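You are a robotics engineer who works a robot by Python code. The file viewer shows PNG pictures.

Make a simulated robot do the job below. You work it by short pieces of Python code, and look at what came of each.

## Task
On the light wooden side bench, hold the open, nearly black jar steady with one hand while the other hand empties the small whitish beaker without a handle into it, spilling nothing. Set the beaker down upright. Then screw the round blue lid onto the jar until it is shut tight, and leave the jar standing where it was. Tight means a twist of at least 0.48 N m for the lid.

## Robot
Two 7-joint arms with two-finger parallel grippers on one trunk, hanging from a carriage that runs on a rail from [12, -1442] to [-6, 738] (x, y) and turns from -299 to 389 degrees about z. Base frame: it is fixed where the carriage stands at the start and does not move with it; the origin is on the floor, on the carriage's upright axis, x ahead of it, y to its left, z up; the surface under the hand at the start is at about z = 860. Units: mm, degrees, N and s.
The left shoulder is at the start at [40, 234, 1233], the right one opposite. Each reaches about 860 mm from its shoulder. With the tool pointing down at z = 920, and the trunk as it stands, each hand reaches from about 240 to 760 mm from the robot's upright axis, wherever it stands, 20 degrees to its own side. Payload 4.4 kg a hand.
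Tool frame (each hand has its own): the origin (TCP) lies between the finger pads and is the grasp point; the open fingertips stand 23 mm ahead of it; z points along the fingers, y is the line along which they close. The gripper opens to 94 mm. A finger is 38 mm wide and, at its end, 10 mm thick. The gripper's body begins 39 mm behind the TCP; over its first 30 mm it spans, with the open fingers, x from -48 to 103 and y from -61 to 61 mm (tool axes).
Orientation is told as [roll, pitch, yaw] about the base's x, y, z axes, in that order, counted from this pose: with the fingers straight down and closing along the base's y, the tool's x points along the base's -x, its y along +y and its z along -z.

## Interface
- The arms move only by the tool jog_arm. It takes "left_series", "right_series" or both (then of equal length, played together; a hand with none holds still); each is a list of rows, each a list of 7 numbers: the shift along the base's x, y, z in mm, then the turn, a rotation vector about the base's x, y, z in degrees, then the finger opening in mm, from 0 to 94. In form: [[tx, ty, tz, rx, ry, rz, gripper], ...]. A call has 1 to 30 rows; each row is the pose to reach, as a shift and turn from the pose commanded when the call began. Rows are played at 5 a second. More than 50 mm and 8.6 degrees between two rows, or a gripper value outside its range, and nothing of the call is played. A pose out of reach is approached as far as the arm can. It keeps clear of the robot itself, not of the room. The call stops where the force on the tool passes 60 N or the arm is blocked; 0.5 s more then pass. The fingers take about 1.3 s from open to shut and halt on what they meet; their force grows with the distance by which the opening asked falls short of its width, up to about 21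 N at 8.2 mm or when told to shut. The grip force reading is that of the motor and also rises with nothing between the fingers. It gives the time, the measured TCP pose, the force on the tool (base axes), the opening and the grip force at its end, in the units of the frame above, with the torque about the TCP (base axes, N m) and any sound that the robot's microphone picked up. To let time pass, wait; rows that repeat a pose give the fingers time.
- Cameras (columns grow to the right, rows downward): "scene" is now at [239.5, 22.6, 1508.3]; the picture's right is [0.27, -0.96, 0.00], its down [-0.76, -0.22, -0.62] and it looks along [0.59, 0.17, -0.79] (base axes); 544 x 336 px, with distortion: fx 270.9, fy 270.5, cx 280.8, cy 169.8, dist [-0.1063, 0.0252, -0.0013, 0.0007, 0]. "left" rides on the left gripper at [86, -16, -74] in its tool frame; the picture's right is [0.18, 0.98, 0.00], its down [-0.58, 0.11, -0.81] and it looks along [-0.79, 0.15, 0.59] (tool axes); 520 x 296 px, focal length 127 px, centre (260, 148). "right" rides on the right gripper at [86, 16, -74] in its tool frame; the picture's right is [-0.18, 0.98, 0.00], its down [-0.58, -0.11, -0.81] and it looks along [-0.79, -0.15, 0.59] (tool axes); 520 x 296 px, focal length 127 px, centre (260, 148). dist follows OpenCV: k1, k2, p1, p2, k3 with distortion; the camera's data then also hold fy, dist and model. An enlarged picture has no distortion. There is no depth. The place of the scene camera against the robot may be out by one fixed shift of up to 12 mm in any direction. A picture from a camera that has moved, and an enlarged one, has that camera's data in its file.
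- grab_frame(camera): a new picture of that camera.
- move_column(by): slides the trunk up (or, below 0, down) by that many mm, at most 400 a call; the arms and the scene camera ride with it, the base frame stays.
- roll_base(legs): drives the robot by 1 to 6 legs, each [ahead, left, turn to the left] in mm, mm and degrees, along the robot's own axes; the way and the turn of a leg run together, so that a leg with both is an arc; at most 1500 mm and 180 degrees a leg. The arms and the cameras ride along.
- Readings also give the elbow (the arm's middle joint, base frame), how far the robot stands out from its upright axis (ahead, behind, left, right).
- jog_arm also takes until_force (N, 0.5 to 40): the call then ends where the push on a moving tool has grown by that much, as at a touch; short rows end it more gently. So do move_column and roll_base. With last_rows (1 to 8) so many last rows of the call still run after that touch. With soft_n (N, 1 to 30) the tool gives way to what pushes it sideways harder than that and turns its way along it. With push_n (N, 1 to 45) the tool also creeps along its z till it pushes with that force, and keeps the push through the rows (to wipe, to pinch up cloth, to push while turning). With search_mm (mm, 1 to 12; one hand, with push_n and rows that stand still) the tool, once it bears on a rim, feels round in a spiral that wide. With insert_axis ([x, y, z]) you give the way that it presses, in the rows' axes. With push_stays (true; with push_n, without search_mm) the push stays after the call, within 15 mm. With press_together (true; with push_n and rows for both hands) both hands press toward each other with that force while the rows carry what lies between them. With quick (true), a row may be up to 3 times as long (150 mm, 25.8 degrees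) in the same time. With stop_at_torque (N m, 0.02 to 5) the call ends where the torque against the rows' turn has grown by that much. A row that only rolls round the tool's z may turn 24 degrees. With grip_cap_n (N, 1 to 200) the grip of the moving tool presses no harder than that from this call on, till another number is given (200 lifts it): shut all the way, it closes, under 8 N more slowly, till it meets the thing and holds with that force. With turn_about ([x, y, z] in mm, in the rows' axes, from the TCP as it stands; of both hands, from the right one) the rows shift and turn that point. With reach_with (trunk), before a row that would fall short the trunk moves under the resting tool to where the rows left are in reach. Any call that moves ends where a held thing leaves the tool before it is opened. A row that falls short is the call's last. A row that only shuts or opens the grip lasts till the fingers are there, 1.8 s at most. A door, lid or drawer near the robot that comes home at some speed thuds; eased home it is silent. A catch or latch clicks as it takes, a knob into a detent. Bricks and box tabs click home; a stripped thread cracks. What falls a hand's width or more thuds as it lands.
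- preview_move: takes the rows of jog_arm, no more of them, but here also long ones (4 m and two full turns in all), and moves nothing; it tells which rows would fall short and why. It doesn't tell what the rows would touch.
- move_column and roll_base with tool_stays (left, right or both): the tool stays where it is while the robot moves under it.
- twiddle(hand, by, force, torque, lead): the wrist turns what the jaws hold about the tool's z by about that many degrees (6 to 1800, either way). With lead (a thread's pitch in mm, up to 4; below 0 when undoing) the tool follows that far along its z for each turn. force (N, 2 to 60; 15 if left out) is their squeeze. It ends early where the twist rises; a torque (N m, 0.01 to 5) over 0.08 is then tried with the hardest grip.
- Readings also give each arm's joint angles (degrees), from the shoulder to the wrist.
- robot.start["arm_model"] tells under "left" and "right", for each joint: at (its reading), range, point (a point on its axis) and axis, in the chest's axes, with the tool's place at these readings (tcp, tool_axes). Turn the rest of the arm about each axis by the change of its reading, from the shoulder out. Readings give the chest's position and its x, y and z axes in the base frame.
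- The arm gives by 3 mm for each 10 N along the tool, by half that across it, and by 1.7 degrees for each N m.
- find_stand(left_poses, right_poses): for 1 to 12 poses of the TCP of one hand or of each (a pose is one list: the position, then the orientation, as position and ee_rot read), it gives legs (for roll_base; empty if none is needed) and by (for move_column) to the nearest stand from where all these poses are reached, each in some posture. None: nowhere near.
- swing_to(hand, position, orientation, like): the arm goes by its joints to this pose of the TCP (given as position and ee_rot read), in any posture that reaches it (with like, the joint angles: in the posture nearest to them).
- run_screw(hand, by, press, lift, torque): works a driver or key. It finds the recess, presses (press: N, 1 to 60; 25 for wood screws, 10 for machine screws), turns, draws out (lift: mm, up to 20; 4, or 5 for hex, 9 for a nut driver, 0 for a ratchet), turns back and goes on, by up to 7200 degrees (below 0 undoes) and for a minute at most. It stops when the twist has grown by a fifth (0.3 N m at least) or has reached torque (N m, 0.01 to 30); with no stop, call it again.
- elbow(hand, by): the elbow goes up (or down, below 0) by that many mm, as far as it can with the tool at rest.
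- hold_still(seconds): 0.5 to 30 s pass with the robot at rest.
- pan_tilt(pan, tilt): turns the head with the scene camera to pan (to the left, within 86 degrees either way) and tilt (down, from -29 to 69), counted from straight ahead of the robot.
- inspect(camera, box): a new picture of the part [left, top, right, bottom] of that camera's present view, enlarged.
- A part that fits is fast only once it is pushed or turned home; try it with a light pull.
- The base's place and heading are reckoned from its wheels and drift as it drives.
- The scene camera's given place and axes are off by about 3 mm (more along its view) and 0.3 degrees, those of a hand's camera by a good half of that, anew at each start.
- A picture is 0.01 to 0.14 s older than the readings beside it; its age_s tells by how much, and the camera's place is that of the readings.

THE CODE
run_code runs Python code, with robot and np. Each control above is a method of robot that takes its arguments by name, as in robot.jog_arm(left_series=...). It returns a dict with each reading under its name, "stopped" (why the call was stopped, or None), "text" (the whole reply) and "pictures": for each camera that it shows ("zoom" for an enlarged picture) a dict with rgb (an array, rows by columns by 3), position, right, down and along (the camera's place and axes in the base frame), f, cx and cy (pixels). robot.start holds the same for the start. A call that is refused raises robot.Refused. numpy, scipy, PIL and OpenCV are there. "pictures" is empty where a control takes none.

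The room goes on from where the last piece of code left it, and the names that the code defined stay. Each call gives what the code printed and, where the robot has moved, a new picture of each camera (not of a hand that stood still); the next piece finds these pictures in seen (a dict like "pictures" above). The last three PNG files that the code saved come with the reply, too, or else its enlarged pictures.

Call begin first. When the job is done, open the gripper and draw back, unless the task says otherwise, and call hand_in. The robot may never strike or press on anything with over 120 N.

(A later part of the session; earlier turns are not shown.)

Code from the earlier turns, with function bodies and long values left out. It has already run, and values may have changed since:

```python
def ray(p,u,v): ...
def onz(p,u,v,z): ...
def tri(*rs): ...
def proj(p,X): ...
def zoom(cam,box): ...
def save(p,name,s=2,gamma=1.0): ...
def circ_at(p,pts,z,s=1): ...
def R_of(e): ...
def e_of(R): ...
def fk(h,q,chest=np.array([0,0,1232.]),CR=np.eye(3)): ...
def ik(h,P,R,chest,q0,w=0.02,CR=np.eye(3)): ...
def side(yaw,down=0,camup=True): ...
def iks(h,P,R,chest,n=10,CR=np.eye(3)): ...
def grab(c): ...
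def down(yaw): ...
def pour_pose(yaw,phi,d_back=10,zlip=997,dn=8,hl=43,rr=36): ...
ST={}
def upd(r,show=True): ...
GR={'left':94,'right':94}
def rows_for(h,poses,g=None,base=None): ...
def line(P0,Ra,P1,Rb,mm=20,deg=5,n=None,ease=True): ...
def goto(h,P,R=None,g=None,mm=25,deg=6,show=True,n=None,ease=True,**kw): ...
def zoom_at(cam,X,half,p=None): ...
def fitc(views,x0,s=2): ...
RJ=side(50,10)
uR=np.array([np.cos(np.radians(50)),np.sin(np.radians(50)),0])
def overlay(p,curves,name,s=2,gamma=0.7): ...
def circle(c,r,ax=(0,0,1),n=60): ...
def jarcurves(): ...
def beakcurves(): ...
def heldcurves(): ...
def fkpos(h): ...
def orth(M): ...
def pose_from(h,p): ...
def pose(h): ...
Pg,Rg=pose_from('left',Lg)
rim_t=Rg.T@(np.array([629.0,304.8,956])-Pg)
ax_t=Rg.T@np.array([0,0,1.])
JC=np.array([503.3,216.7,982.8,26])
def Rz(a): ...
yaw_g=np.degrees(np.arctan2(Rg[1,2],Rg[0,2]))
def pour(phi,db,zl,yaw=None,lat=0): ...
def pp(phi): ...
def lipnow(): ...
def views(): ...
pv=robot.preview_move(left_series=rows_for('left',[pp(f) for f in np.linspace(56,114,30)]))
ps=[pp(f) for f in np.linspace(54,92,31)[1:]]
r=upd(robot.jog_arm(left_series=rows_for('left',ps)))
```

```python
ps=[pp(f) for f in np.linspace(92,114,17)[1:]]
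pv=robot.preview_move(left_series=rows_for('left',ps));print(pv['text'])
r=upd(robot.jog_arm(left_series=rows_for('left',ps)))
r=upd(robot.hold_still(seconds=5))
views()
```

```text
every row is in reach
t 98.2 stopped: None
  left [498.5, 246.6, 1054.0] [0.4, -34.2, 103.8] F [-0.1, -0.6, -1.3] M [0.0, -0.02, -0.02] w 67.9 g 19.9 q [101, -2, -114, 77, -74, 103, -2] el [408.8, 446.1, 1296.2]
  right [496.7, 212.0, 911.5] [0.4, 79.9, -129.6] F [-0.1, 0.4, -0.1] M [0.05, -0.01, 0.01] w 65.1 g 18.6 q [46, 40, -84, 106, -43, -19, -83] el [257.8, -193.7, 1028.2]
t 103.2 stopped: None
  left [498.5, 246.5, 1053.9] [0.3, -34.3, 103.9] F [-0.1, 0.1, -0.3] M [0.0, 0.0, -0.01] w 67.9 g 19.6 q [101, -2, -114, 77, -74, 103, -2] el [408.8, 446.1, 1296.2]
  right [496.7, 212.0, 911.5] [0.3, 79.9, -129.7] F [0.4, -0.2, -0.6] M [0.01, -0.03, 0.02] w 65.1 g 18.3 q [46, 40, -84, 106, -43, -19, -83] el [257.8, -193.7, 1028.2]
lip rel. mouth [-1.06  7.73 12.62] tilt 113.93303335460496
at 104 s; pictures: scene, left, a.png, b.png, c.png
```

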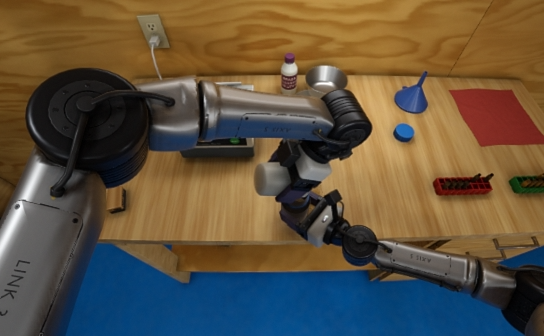

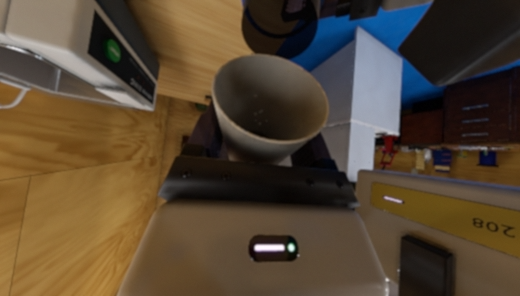

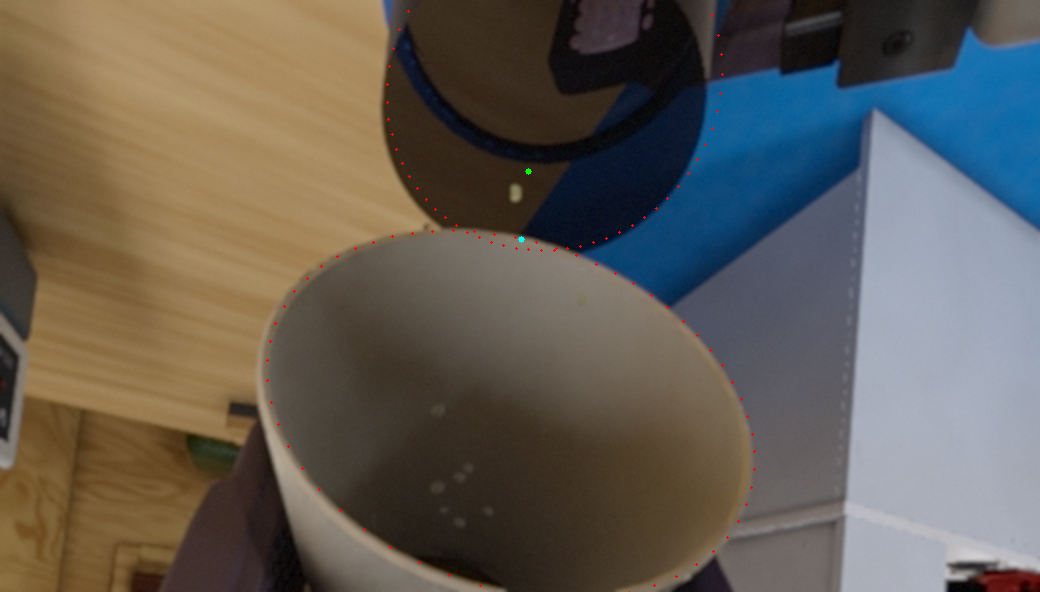

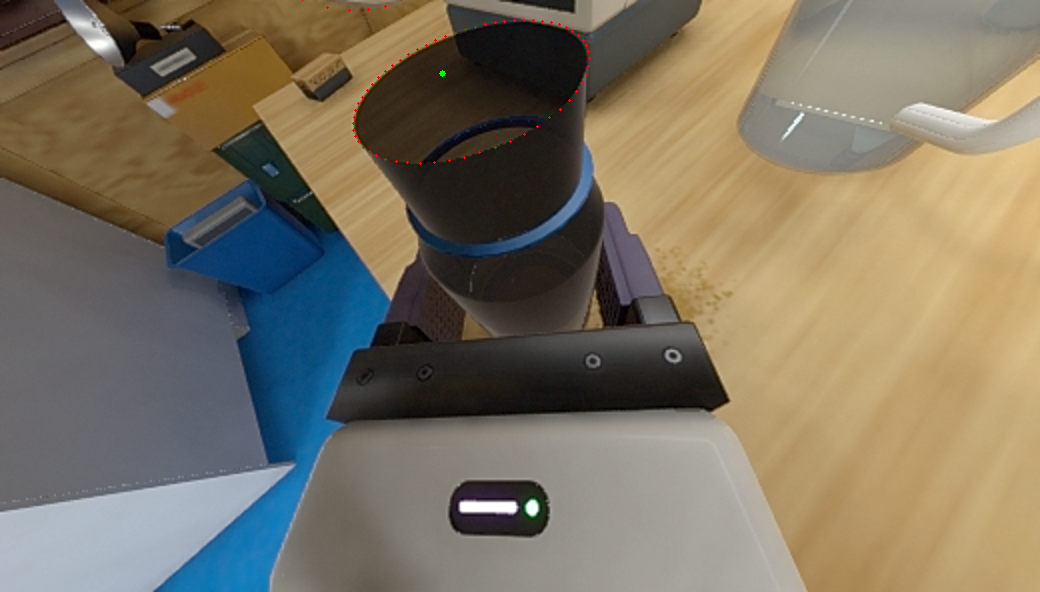

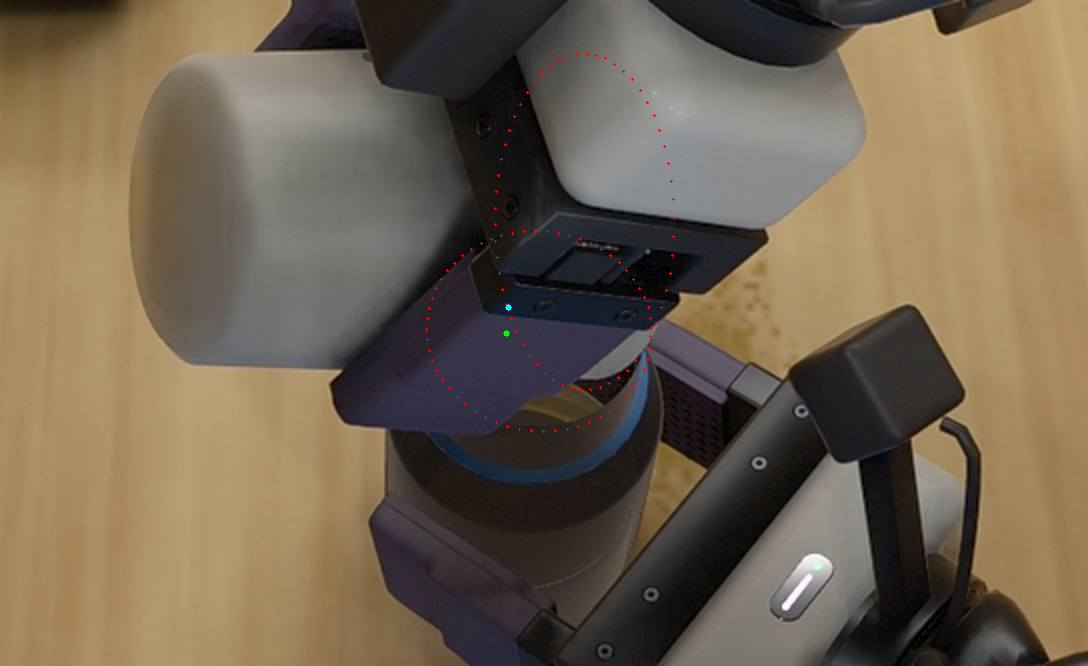

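```python
r=upd(robot.hold_still(seconds=6),False)
save(zoom('left',[190,20,350,170]),'a.png',2,0.7)
def pp2(f):
    P,R=pp(f);return P+[0,0,2],R
ps=[pp2(f) for f in np.linspace(114,45,25)[1:]]
r=upd(robot.jog_arm(left_series=rows_for('left',ps)))
save(zoom('left',[190,20,350,170]),'b.png',2,0.7)
```

```text
t 116.2 stopped: None
  left [486.7, 295.0, 1012.3] [-0.2, 34.9, 103.6] F [0.3, 0.4, -0.7] M [-0.04, 0.02, 0.01] w 67.9 g 19.8 q [87, 36, -102, 112, -98, 43, 0] el [361.0, 684.3, 1212.6]
  right [496.6, 212.0, 911.5] [0.3, 79.9, -129.7] F [-0.4, -1.1, -0.9] M [0.03, -0.01, 0.01] w 65.1 g 19.0 q [45, 40, -84, 106, -43, -19, -83] el [256.3, -195.9, 1025.4]
at 116 s; pictures: scene, left, a.png, b.png
```

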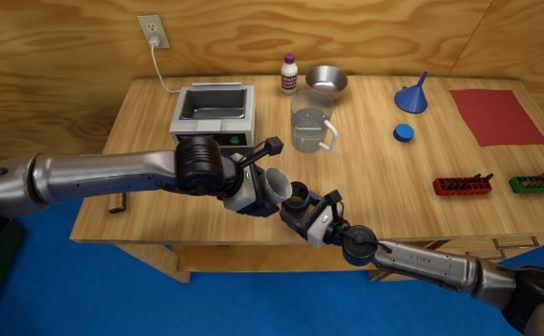

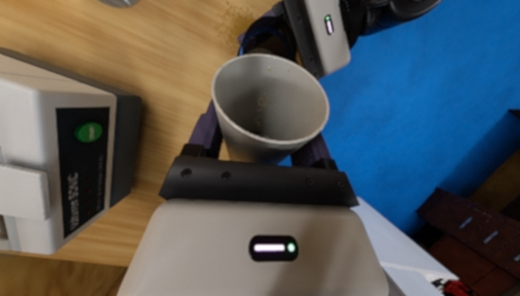

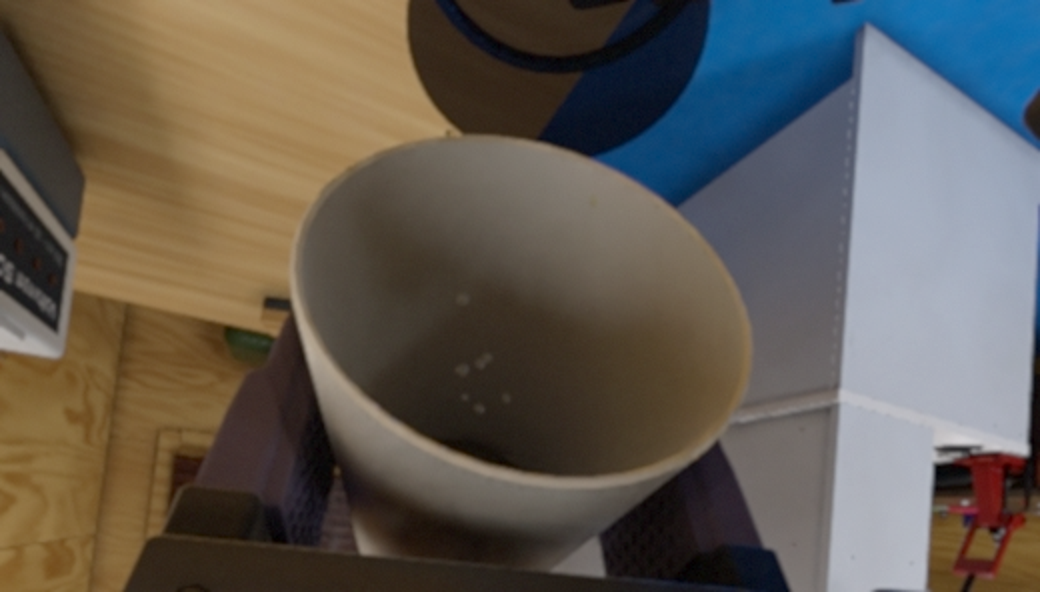

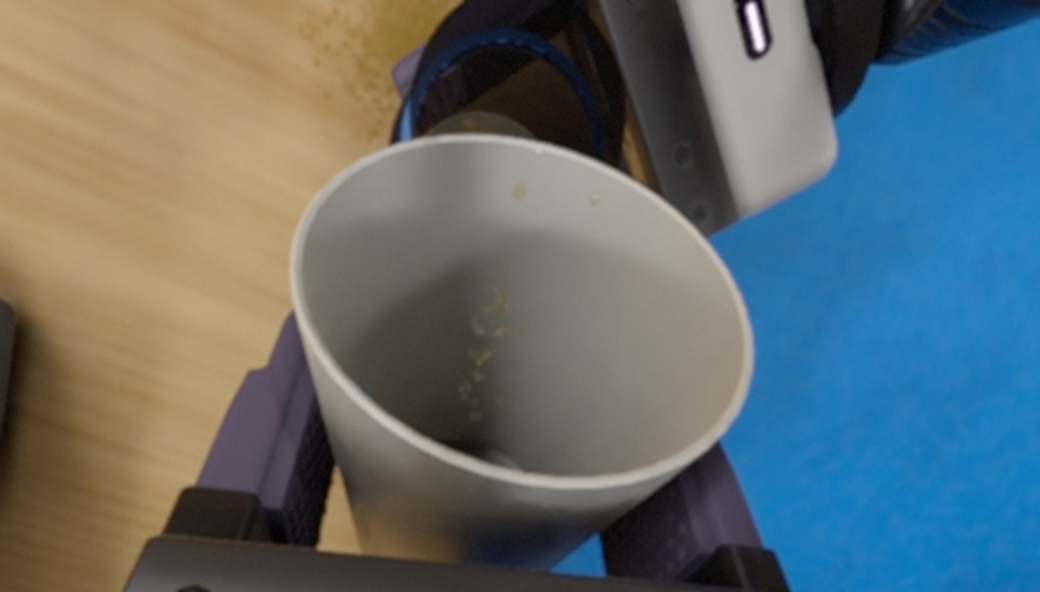

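```python
r=goto('left',*pour(20,45,1050),mm=12,deg=4,show=False);print(r['stopped'])
r=goto('left',*pour(0,70,1065,yaw=-70),mm=12,deg=4)
yawS=-35
RS=Rz(yawS-yaw_g)@Rg
BS=np.array([602,341,956.])
PS=BS-RS@rim_t;print(PS)
r=goto('left',PS+[0,0,100],RS,mm=15,deg=4)
r=goto('left',PS+[0,0,14],RS,mm=15,deg=4)
```

```text
None
t 122.7 stopped: None
  left [465.4, 326.3, 1019.6] [-1.2, 80.2, 108.9] F [-0.8, -0.7, 0.5] M [0.02, 0.03, 0.02] w 67.9 g 19.5 q [55, 51, -80, 118, -78, 6, -40] el [256.5, 758.0, 1095.6]
  right [496.5, 211.9, 911.5] [0.3, 79.9, -129.7] F [-0.9, -1.1, 1.7] M [-0.04, 0.02, 0.0] w 65.1 g 19.4 q [46, 40, -84, 106, -43, -19, -83] el [257.4, -195.7, 1025.9]
[594.47 347.9  911.19]
t 126.8 stopped: None
  left [593.8, 349.8, 1011.9] [-0.6, 79.4, 144.6] F [-0.1, -0.4, -0.1] M [0.01, 0.0, 0.02] w 67.9 g 19.8 q [85, 39, -117, 107, -32, -39, -60] el [344.4, 703.6, 1197.9]
  right [496.7, 212.0, 911.5] [0.3, 79.9, -129.7] F [-0.7, 0.0, -0.2] M [0.05, -0.01, -0.02] w 65.1 g 18.6 q [46, 40, -84, 106, -43, -19, -83] el [260.2, -194.7, 1025.2]
t 129.2 stopped: None
  left [595.0, 346.6, 922.9] [-0.3, 79.9, 144.8] F [0.2, -0.5, -0.4] M [-0.01, -0.02, -0.01] w 67.9 g 19.5 q [72, 36, -114, 96, -46, -38, -52] el [343.7, 681.3, 1130.2]
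  right [496.7, 212.0, 911.5] [0.3, 79.9, -129.7] F [0.6, -1.6, 0.0] M [-0.02, 0.03, 0.0] w 65.1 g 18.5 q [46, 40, -84, 106, -43, -19, -83] el [255.7, -194.1, 1025.6]
at 129 s; pictures: scene, left
```

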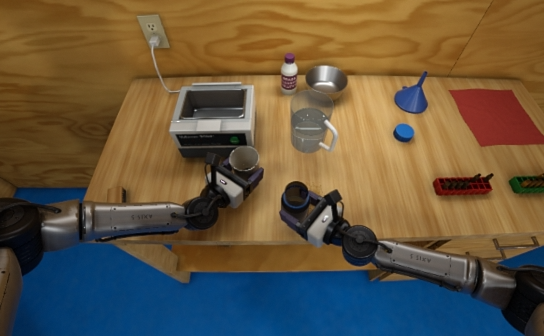

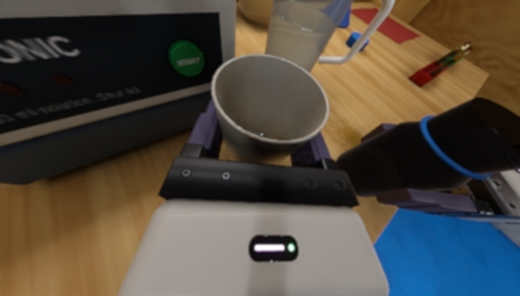

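```python
r=goto('left',PS+[0,0,-2.5],RS,n=12,ease=False,until_force=2.5)
print(pose('left')[0]);r=upd(robot.hold_still(seconds=0.6))
r=upd(robot.jog_arm(left_series=[[0,0,0,0,0,0,g] for g in (64,68,72,78,86,92,92)]));GR['left']=92
uS=np.array([np.cos(np.radians(yawS)),np.sin(np.radians(yawS)),0])
r=goto('left',pose('left')[0]-85*uS+[0,0,6],RS,mm=12)
save(zoom('scene',[190,125,350,224]),'a.png')
```

```text
t 132.5 stopped: stopped in row 12 (left hand): the force on the tool changed by as much as was asked; the commanded pose now lies on the row's line, as far along as the tool got
  left [595.8, 349.9, 909.0] [-0.3, 79.9, 144.8] F [0.1, 0.4, 0.3] M [0.0, 0.01, 0.02] w 67.9 g 19.5 q [70, 36, -113, 94, -49, -38, -50] el [341.4, 680.0, 1120.8]
  right [496.7, 211.9, 911.5] [0.3, 79.9, -129.7] F [0.0, -0.3, -0.2] M [0.05, 0.01, 0.04] w 65.1 g 18.3 q [46, 40, -84, 106, -43, -19, -83] el [255.7, -194.1, 1025.6]
[594.97 349.62 910.63]
t 133.3 stopped: None
  left [595.8, 349.8, 909.1] [-0.3, 79.9, 144.8] F [-0.7, -0.6, 0.5] M [-0.01, 0.01, 0.03] w 67.9 g 20.2 q [70, 36, -113, 94, -49, -38, -50] el [341.4, 680.0, 1120.8]
  right [496.7, 211.9, 911.5] [0.3, 79.9, -129.7] F [0.0, -0.9, 1.2] M [0.02, 0.0, 0.0] w 65.1 g 18.6 q [46, 40, -84, 106, -43, -19, -83] el [255.7, -194.1, 1025.6]
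t 135.7 stopped: None
  left [596.6, 349.1, 910.1] [-0.3, 79.9, 144.8] F [0.1, -0.1, 0.1] M [-0.06, 0.01, -0.01] w 91.6 g 0.0 q [70, 35, -113, 94, -49, -38, -50] el [340.5, 681.3, 1118.9]
  right [496.7, 212.0, 911.5] [0.3, 79.9, -129.7] F [1.0, 0.5, -0.5] M [-0.01, 0.02, 0.01] w 65.1 g 19.0 q [46, 40, -84, 106, -43, -19, -83] el [255.7, -194.1, 1025.6]
t 138.1 stopped: None
  left [526.3, 397.3, 916.1] [-0.5, 79.7, 144.2] F [-0.5, 0.3, 0.9] M [-0.03, 0.04, -0.02] w 91.6 g 0.1 q [70, 46, -116, 108, -52, -42, -53] el [301.0, 740.1, 1129.9]
  right [496.7, 211.9, 911.5] [0.3, 79.9, -129.7] F [-0.2, -0.4, 0.7] M [0.03, 0.02, 0.03] w 65.1 g 19.3 q [45, 40, -84, 106, -43, -19, -83] el [255.7, -194.1, 1025.6]
at 138 s; pictures: scene, left, a.png
```

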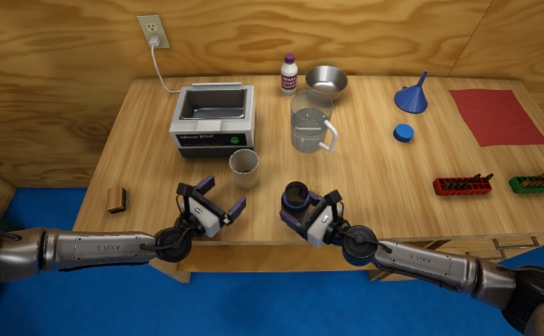

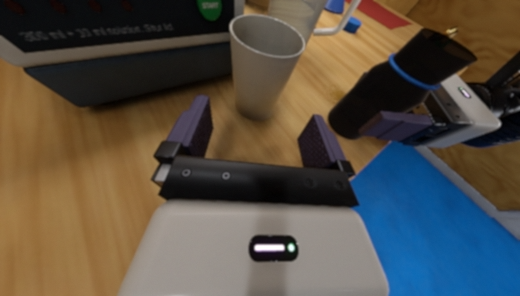

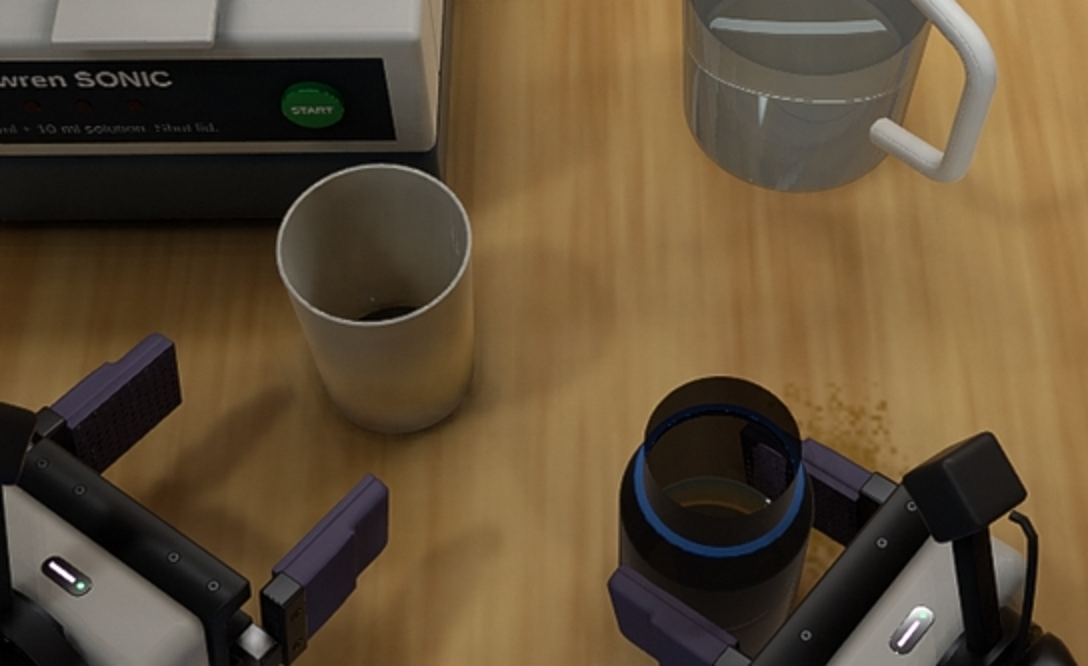

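```python
r=upd(robot.jog_arm(right_series=[[0,0,0,0,0,0,g] for g in (62,66,70,76,85,94,94)]));GR['right']=94
r=goto('right',pose('right')[0]-75*uR+[0,0,5],RJ,mm=12,show=False);print(r['stopped'])
Rj3=zoom_at('right',[503,217,930],75);overlay(Rj3,jarcurves(),'a.png',2,0.6)
r=goto('right',[480,60,1120],RJ,mm=25,show=False);print(r['stopped'])
r=goto('left',[500,420,1090],side(-35,10),mm=25)
save(zoom('scene',[230,150,360,230]),'b.png')
print(robot.find_stand(right_poses=[[762,-126,886,0,0,0],[762,-126,1000,0,0,0],[503,217,990,0,0,0]],left_poses=[[495,222,911,*e_of(side(-35,10))]])['text'])
```

```text
t 140.9 stopped: None
  left [526.4, 397.2, 916.1] [-0.4, 79.7, 144.2] F [-0.6, 0.7, -0.3] M [0.02, -0.03, 0.02] w 91.6 g 0.0 q [70, 46, -116, 108, -52, -42, -53] el [303.7, 737.1, 1129.6]
  right [496.7, 211.9, 911.5] [0.3, 79.9, -129.7] F [-0.8, 0.9, -0.1] M [-0.05, -0.02, 0.0] w 94.0 g 0.1 q [45, 40, -84, 106, -43, -19, -83] el [256.0, -193.4, 1026.3]
None
None
t 149.1 stopped: None
  left [500.1, 422.5, 1087.2] [-0.3, 79.6, 144.9] F [-0.2, 0.9, 0.3] M [0.0, -0.02, 0.0] w 91.6 g 0.1 q [96, 59, -120, 131, -24, -39, -70] el [258.2, 795.7, 1238.3]
  right [479.2, 60.5, 1121.2] [0.3, 79.8, -129.7] F [-0.4, 0.4, 0.5] M [-0.02, -0.02, -0.01] w 94.0 g 0.1 q [84, 70, -99, 129, -11, -10, -88] el [189.2, -324.9, 1213.5]
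legs: [[1.6, -136.2, 0.0], [0.0, 0.0, 30.0]]
by: -100.0
at 149 s; pictures: scene, right, left, a.png, b.png
```

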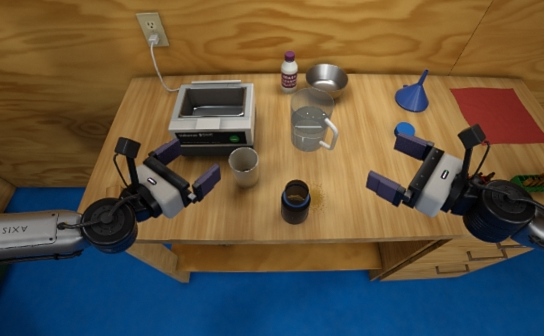

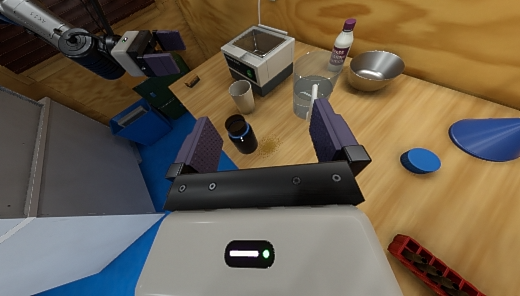

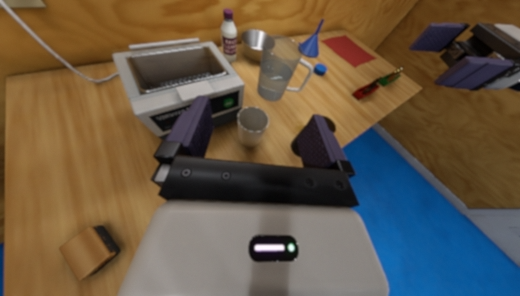

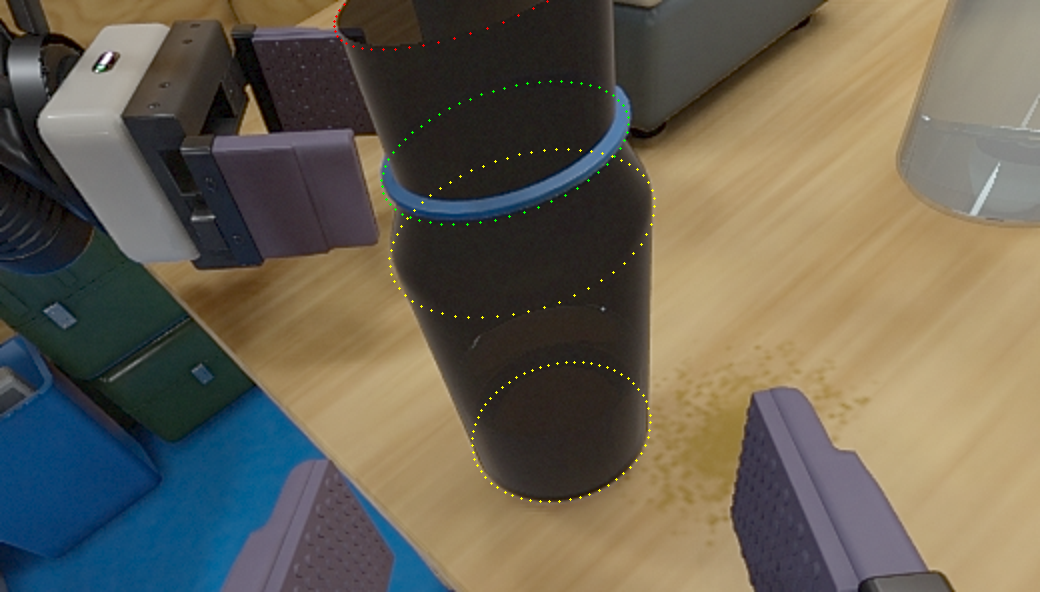

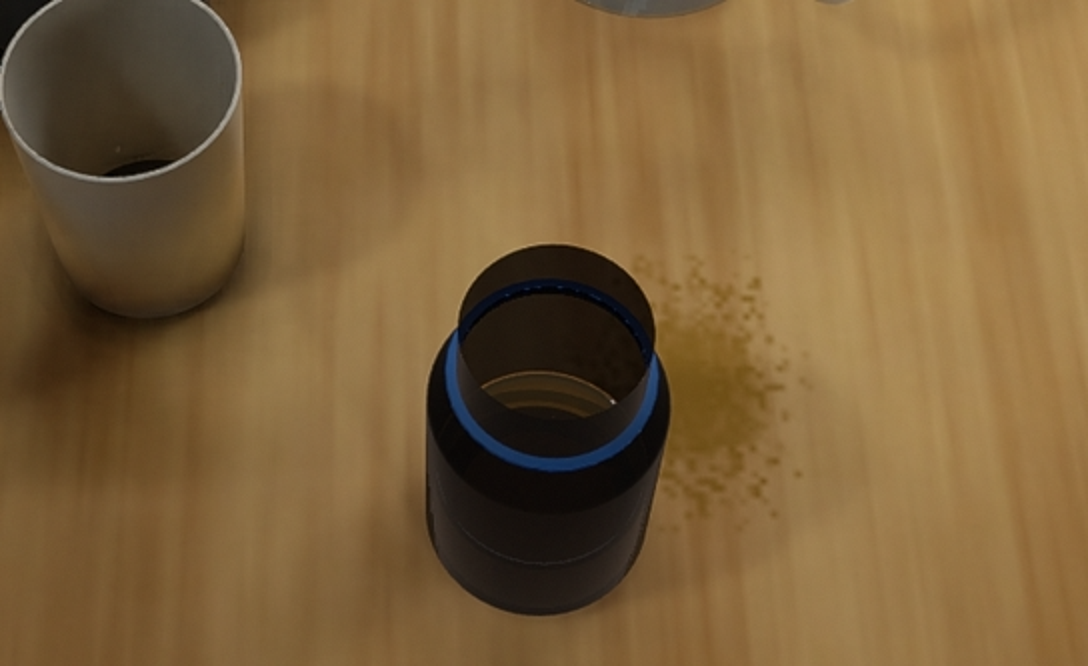

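```python
r=upd(robot.roll_base(legs=[[1.5,-136,0],[0,0,27]]));print(r['robot x, y, heading'],r['chest position'])
r=upd(robot.pan_tilt(pan=-30,tilt=55),False)
CH=np.array(ST['chest position']);CR=np.array(ST['chest axes']).T
for P,y in (([740,-126,1030],-20),([762,-126,888],-20),([503,217,990],40)):
    print(P);iks('right',P,down(y),CH,6,CR)
print('L');iks('left',[495,222,910],side(-28,5),CH,6,CR)
```

```text
t 151.8 stopped: None
  left [370.2, 497.1, 1088.9] [-0.2, 79.7, 172.0] F [-0.2, -0.1, 0.8] M [-0.01, 0.01, 0.0] w 91.6 g 0.1 q [96, 59, -120, 131, -24, -39, -70] el [-12.5, 717.1, 1240.5]
  right [517.2, 166.8, 1120.9] [0.4, 79.9, -102.6] F [0.3, 0.2, 0.0] M [0.01, -0.03, 0.03] w 94.0 g 0.0 q [84, 70, -99, 129, -11, -10, -88] el [431.4, -304.3, 1213.1]
[2.2, 121.2, 26.7] [-1.0, 120.7, 1234.0]
[740, -126, 1030]
   right [  78.   65.  -79.   72.  -95.   89. -127.] margin 26 elbow [ 451. -279. 1202.]
   right [ 84.  65. -88.  72.  89. -86.  53.] margin 29 elbow [ 452. -279. 1215.]
   right [ 94.  -0. 103.  72.  83.  79. 156.] margin 16 elbow [ 487.   73. 1250.]
   right [  87.   65.  -93.   72.  -90.   85. -126.] margin 30 elbow [ 453. -279. 1223.]
[762, -126, 888]
   right [  68.   56.  -85.   55.  -93.   73. -134.] margin 38 elbow [ 469. -232. 1149.]
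   right [ 78.   6. 104.  55.  93.  73. 164.] margin 8 elbow [ 492.   30. 1148.]
[503, 217, 990]
   right [  89.   36. -102.  107.  -95.   78. -122.] margin 37 elbow [ 514. -102. 1221.]
L
   left [  13.   -1.  -39.   93. -135.   24.  -36.] margin 22 elbow [ 38. 371. 875.]
   left [ 44.  16. -84.  93. -42. -22. -90.] margin 39 elbow [128. 530. 972.]
   left [ 49.  16. -90.  93. 133.  26.  99.] margin 31 elbow [144. 540. 993.]
   left [ 10.  -5. -35.  93.  48. -27. 136.] margin 18 elbow [ 33. 345. 873.]
at 153 s; pictures: scene, right, left
```

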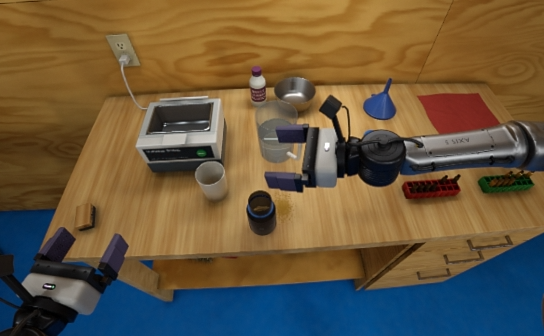

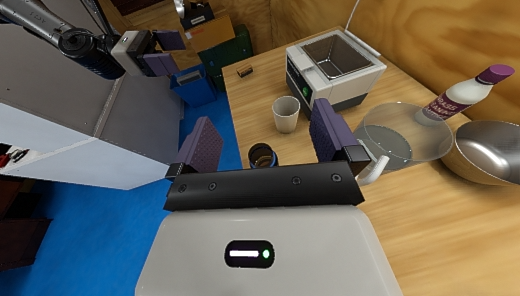

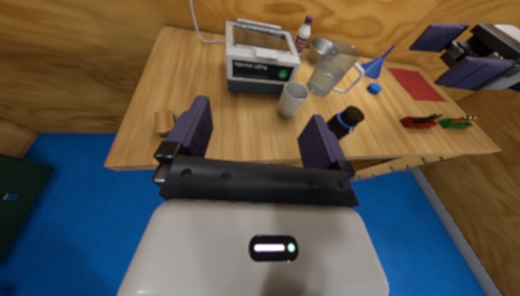

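```python
r=goto('right',[580,60,1190],mm=30,show=False);print(r['stopped'])
r=upd(robot.swing_to(hand='right',position=[690,-110,1150],orientation=[0,0,-20],like=[90,60,-88,85,-90,90,-125]))
r=goto('right',[755,-124,975],down(-20),mm=25)
Rl=zoom_at('right',[762,-126,880],45);save(Rl,'a.png')
Sl=zoom_at('scene',[762,-126,880],28);save(Sl,'b.png')
```

```text
None
t 157.7 stopped: None
  left [369.3, 499.0, 1088.6] [-0.3, 79.6, 171.9] F [0.8, 0.3, 0.4] M [-0.03, -0.01, 0.02] w 91.6 g 0.0 q [97, 59, -120, 131, -22, -39, -71] el [-14.2, 722.2, 1236.0]
  right [690.0, -110.0, 1151.2] [0.1, -0.1, -19.9] F [0.7, 0.6, 0.5] M [-0.01, -0.03, -0.02] w 94.0 g 0.0 q [99, 70, -88, 85, -88, 100, -118] el [432.4, -302.3, 1250.4]
t 160.5 stopped: None
  left [369.4, 499.0, 1088.6] [-0.4, 79.6, 171.8] F [0.1, -0.7, 0.1] M [0.0, 0.02, -0.05] w 91.6 g 0.1 q [97, 59, -120, 131, -22, -39, -71] el [-14.2, 722.2, 1236.0]
  right [756.8, -124.4, 973.0] [0.0, 0.0, -20.0] F [-0.2, -0.2, 0.0] M [-0.02, -0.04, 0.03] w 94.0 g 0.0 q [81, 62, -91, 65, -90, 80, -130] el [463.6, -259.0, 1194.6]
at 160 s; pictures: scene, right, a.png, b.png
```

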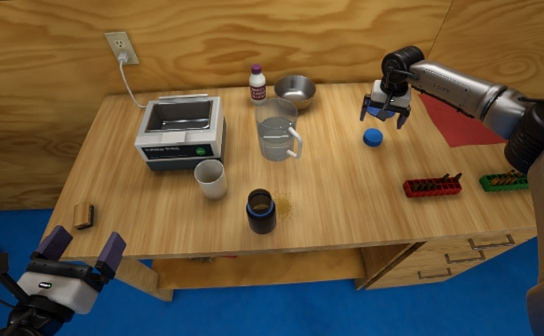

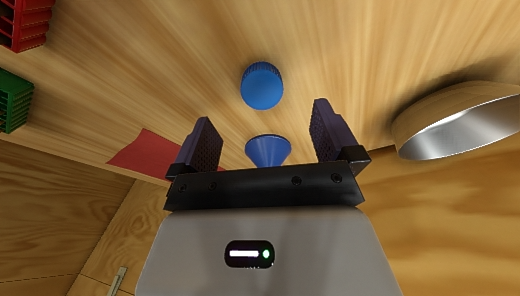

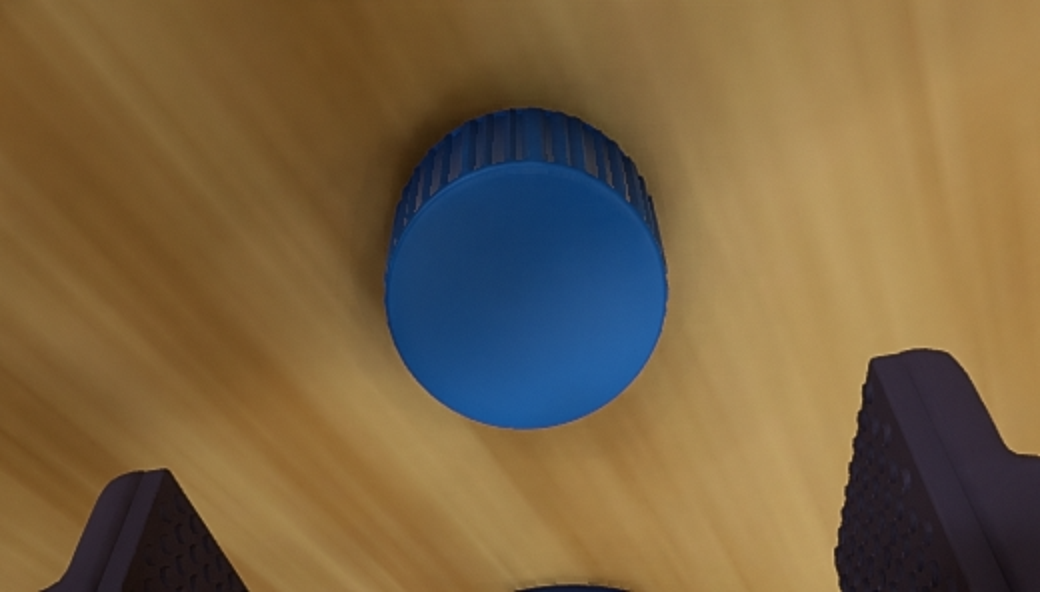

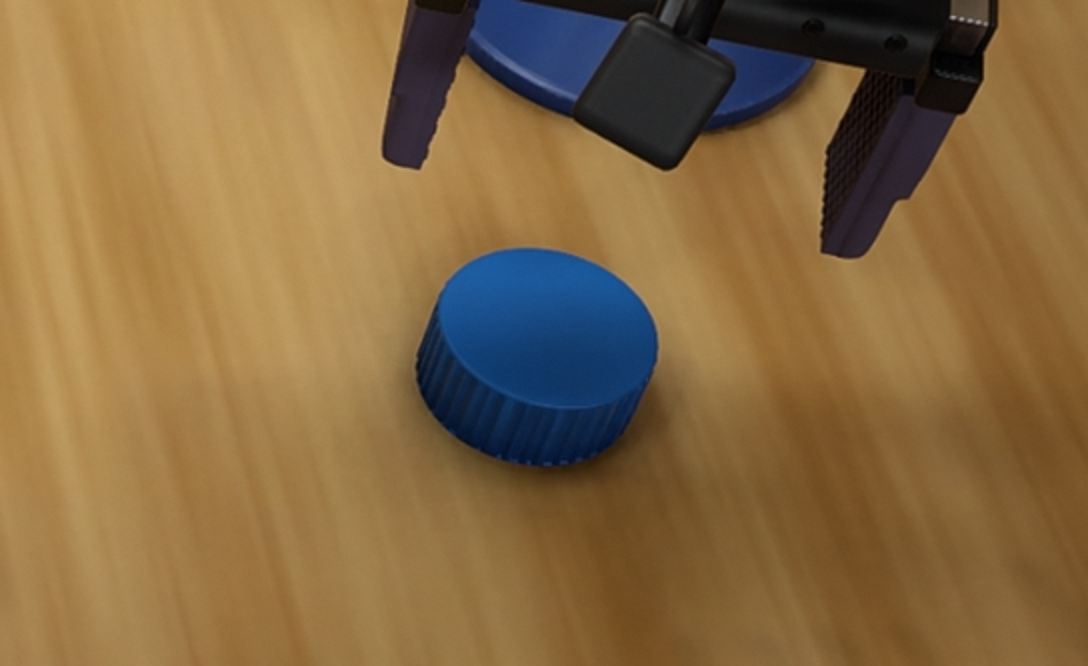

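```python
lR=[(525,160),(386,295),(525,430),(666,290),(425,202),(625,197),(428,391),(625,388)]
lS=[(530,247),(438,315),(565,408),(658,345),(470,262),(620,279),(480,381),(630,392)]
for z in (882,885,888): print(z,circ_at(Rl,lR,z,2),circ_at(Sl,lS,z,2))
for z in (860,862): print('bottom',z,circ_at(Rl,[(527,108),(460,127),(590,125),(415,175),(640,178)],z,2))
LC,e=fitc([(Rl,lR),(Sl,lS)],[762,-126,884,29]);print(LC,e)
r=goto('right',[LC[0],LC[1],920],down(-20),mm=12,g=84)
Rl2=zoom_at('right',LC[:3],55);overlay(Rl2,[(circle(LC[:3],LC[3]),(255,0,0))],'a.png')
```

```text
882 (array([ 764.71, -126.95,   29.24]), np.float64(0.3918951281546761)) (array([ 764.18, -130.16,   28.76]), np.float64(0.23935038681981524))
885 (array([ 763.18, -126.11,   28.71]), np.float64(0.3847826937001244)) (array([ 761.53, -128.6 ,   28.62]), np.float64(0.23818225409704397))
888 (array([ 761.65, -125.27,   28.18]), np.float64(0.37767025921093733)) (array([ 758.88, -127.04,   28.48]), np.float64(0.23701412140136213))
bottom 860 (array([ 763.45, -126.02,   28.23]), np.float64(0.05182100974958814))
bottom 862 (array([ 762.56, -125.54,   27.93]), np.float64(0.051267662098460676))
[ 762.44 -127.22  884.89   28.72] 1.76
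t 162.1 stopped: None
  left [369.3, 498.9, 1088.5] [-0.3, 79.6, 171.9] F [0.0, 0.2, 0.0] M [-0.02, 0.01, 0.02] w 91.6 g 0.0 q [97, 59, -120, 132, -22, -39, -71] el [-14.2, 722.2, 1236.0]
  right [761.6, -126.3, 921.0] [0.0, 0.0, -20.0] F [-1.3, -0.1, 0.4] M [0.01, 0.0, -0.03] w 83.8 g 0.1 q [77, 58, -94, 59, -88, 74, -133] el [468.3, -242.7, 1178.0]
at 162 s; pictures: scene, right, a.png
```

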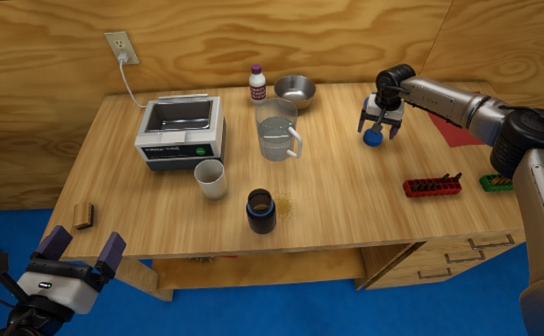

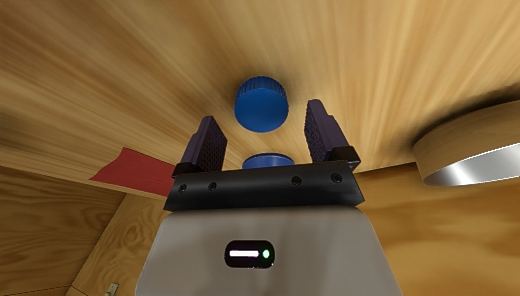

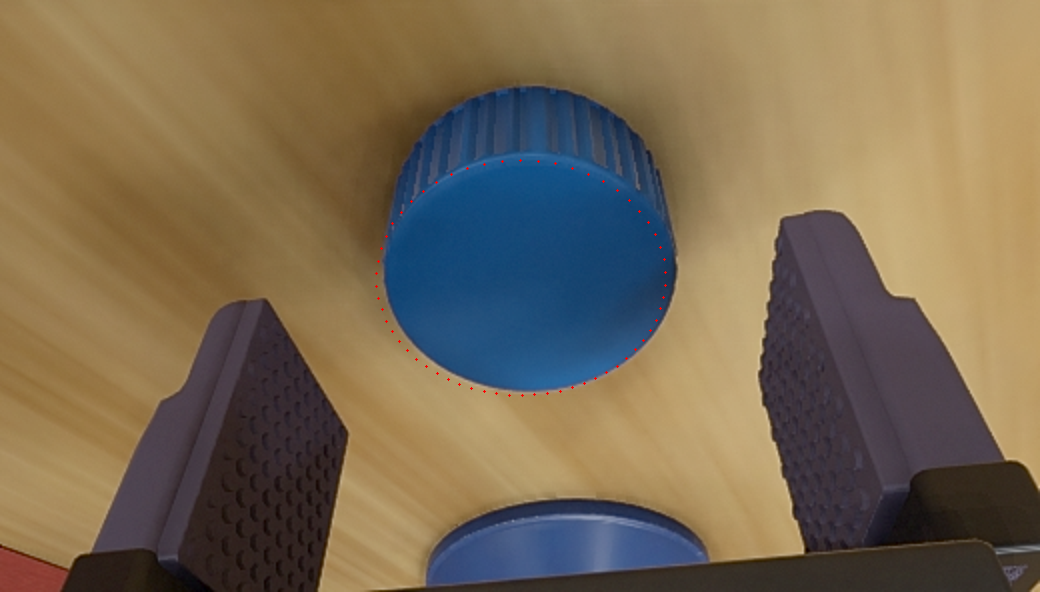

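```python
lR2=[(528,152),(384,265),(530,391),(676,265),(425,190),(630,186),(430,355),(635,352)]
for z in (880,882,885,888): print(z,circ_at(Rl2,lR2,z,2),circ_at(Rl,lR,z,2))
LC,e=fitc([(Rl,lR),(Rl2,lR2)],[762,-126,884,29]);print(LC,e)
print(pose('right')[0])
r=goto('right',[LC[0],LC[1],LC[2]+4],down(-20),mm=6,g=76,until_force=4)
print(pose('right')[0])
Rl3=zoom_at('right',LC[:3],60);overlay(Rl3,[(circle(LC[:3],LC[3]),(255,0,0))],'a.png')
save(zoom_at('scene',[762,-126,890],28),'b.png')
```

```text
880 (array([ 765.47, -126.76,   29.79]), np.float64(0.5788125987093373)) (array([ 765.73, -127.52,   29.6 ]), np.float64(0.39663675100723594))
882 (array([ 764.08, -125.97,   29.27]), np.float64(0.5687637690327811)) (array([ 764.71, -126.95,   29.24]), np.float64(0.3918951281546761))
885 (array([ 761.99, -124.79,   28.5 ]), np.float64(0.5536905239638692)) (array([ 763.18, -126.11,   28.71]), np.float64(0.3847826937001244))
888 (array([ 759.89, -123.6 ,   27.72]), np.float64(0.538617279347477)) (array([ 761.65, -125.27,   28.18]), np.float64(0.37767025921093733))
[ 766.89 -127.9   877.76   30.15] 0.72
[ 760.47 -125.42  921.1 ]
t 164.5 stopped: None
  left [369.4, 498.9, 1088.6] [-0.4, 79.7, 171.9] F [-0.6, -0.6, -0.1] M [0.0, -0.02, -0.02] w 91.6 g 0.0 q [97, 59, -120, 132, -22, -39, -71] el [-14.2, 722.2, 1236.0]
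  right [767.2, -130.1, 883.5] [-0.4, 0.0, -20.4] F [-1.2, -0.8, 3.1] M [0.09, -0.03, 0.06] w 75.8 g 0.2 q [73, 55, -94, 52, -87, 70, -136] el [473.7, -225.4, 1154.1]
[ 767.   -130.2   882.97]
at 165 s; pictures: scene, right, a.png, b.png
```

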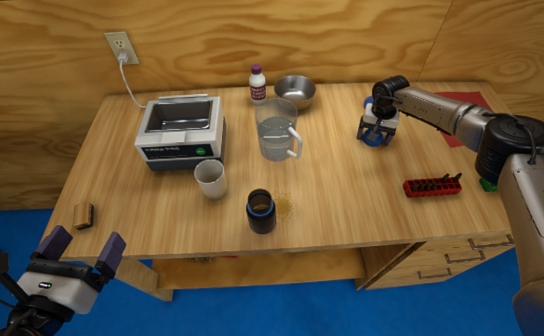

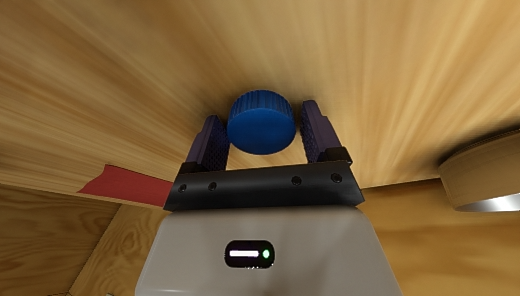

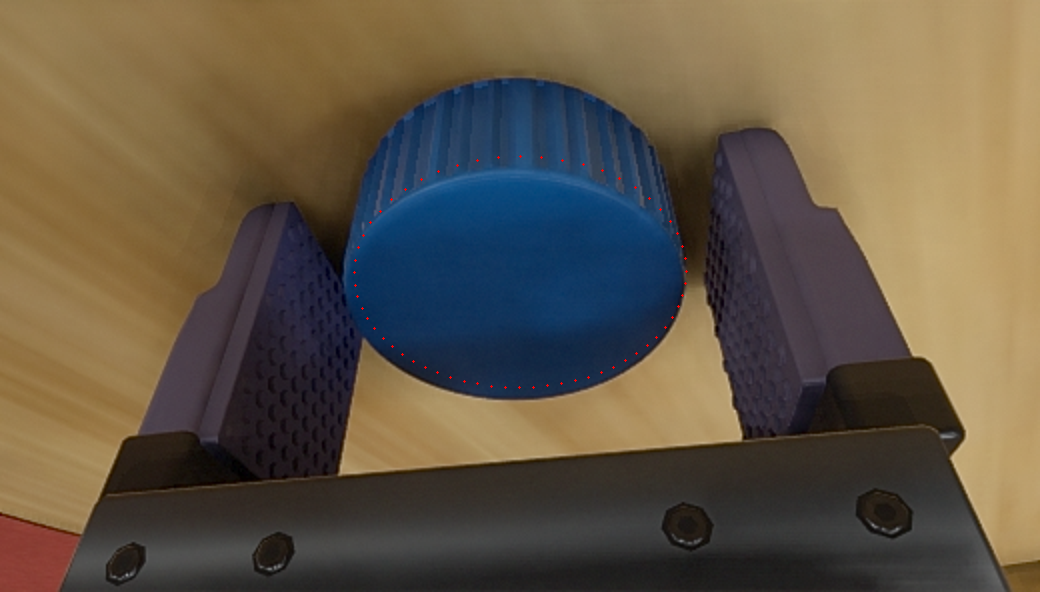

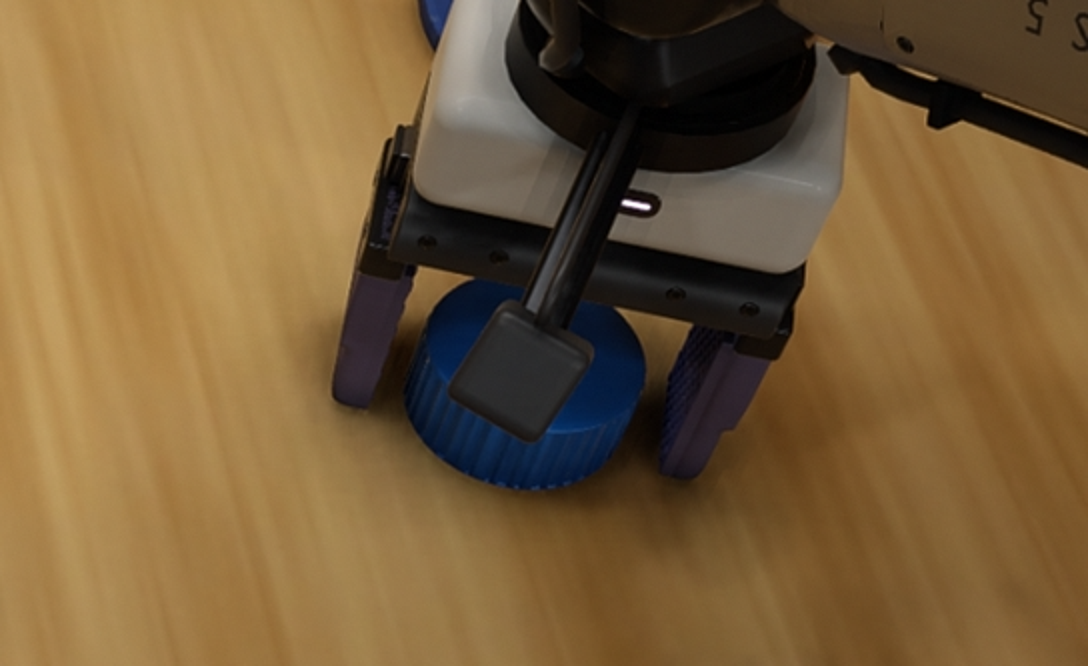

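```python
lR3=[(515,168),(344,275),(510,400),(686,285),(400,197),(630,203),(400,370),(630,366)]
for z in (880,882,884,886): print(z,circ_at(Rl3,lR3,z,2),circ_at(Rl2,lR2,z,2)[0],circ_at(Rl,lR,z,2)[0])
print('bottom',circ_at(Rl3,[(515,77),(440,93),(590,95),(390,130),(635,130)],860,2))
LC,e=fitc([(Rl,lR),(Rl2,lR2),(Rl3,lR3)],[762,-126,884,29]);print(LC,e)
r=goto('right',[LC[0],LC[1],888.5],down(-20),n=4)
print(pose('right')[0])
```

```text
880 (array([ 767.16, -129.51,   30.69]), np.float64(0.5274037666661187)) [ 765.47 -126.76   29.79] [ 765.73 -127.52   29.6 ]
882 (array([ 765.21, -128.35,   29.9 ]), np.float64(0.513687153945007)) [ 764.08 -125.97   29.27] [ 764.71 -126.95   29.24]
884 (array([ 763.26, -127.19,   29.1 ]), np.float64(0.4999705411836217)) [ 762.68 -125.18   28.76] [ 763.69 -126.39   28.89]
886 (array([ 761.3 , -126.03,   28.3 ]), np.float64(0.48625392807376855)) [ 761.29 -124.39   28.24] [ 762.67 -125.83   28.53]
bottom (array([ 762.84, -127.06,   28.38]), np.float64(0.05356486788178216))
[ 763.1  -126.12  884.18   28.86] 1.35
t 165.7 stopped: None
  left [369.4, 499.1, 1088.6] [-0.4, 79.7, 172.0] F [0.1, -0.3, -0.5] M [0.0, 0.01, -0.02] w 91.6 g 0.0 q [97, 59, -120, 132, -22, -39, -71] el [-14.2, 722.2, 1236.0]
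  right [765.9, -125.5, 888.7] [-0.1, 0.1, -20.0] F [-0.2, 0.4, 0.3] M [0.02, -0.01, 0.0] w 75.9 g 0.2 q [74, 56, -94, 54, -88, 71, -135] el [472.8, -229.4, 1155.8]
[ 764.79 -125.12  888.59]
at 166 s; pictures: scene, right
```

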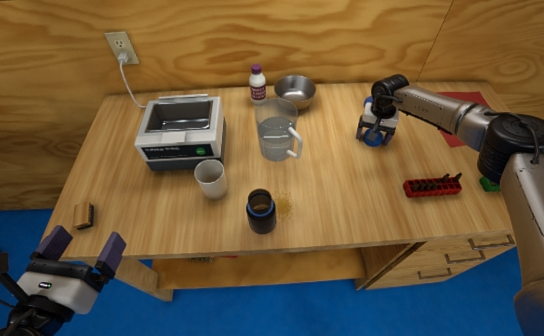

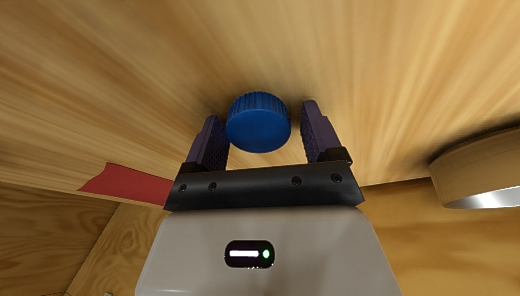

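```python
r=upd(robot.jog_arm(right_series=[[-1.5,-0.6,0,0,0,0,76]]*2+[[-1.5,-0.6,0,0,0,0,g] for g in (70,66,62,58,54,48,44,44)]));GR['right']=44
Rl4=zoom('right',[170,70,350,172]);save(Rl4,'a.png',2,0.7)
print(pose_from('right',Rl4)[0])
```

```text
t 168.3 stopped: None
  left [369.4, 499.0, 1088.6] [-0.3, 79.6, 172.0] F [0.1, -0.1, 0.5] M [-0.01, 0.0, -0.01] w 91.6 g 0.0 q [97, 59, -120, 132, -22, -39, -71] el [-14.2, 722.2, 1236.0]
  right [762.3, -127.0, 887.5] [0.3, 0.2, -19.9] F [-0.5, -0.5, 0.8] M [-0.01, 0.0, -0.02] w 56.5 g 20.9 q [73, 56, -94, 55, -87, 70, -135] el [474.4, -235.0, 1157.1]
[ 762.72 -126.54  888.62]
at 168 s; pictures: scene, right, a.png
```

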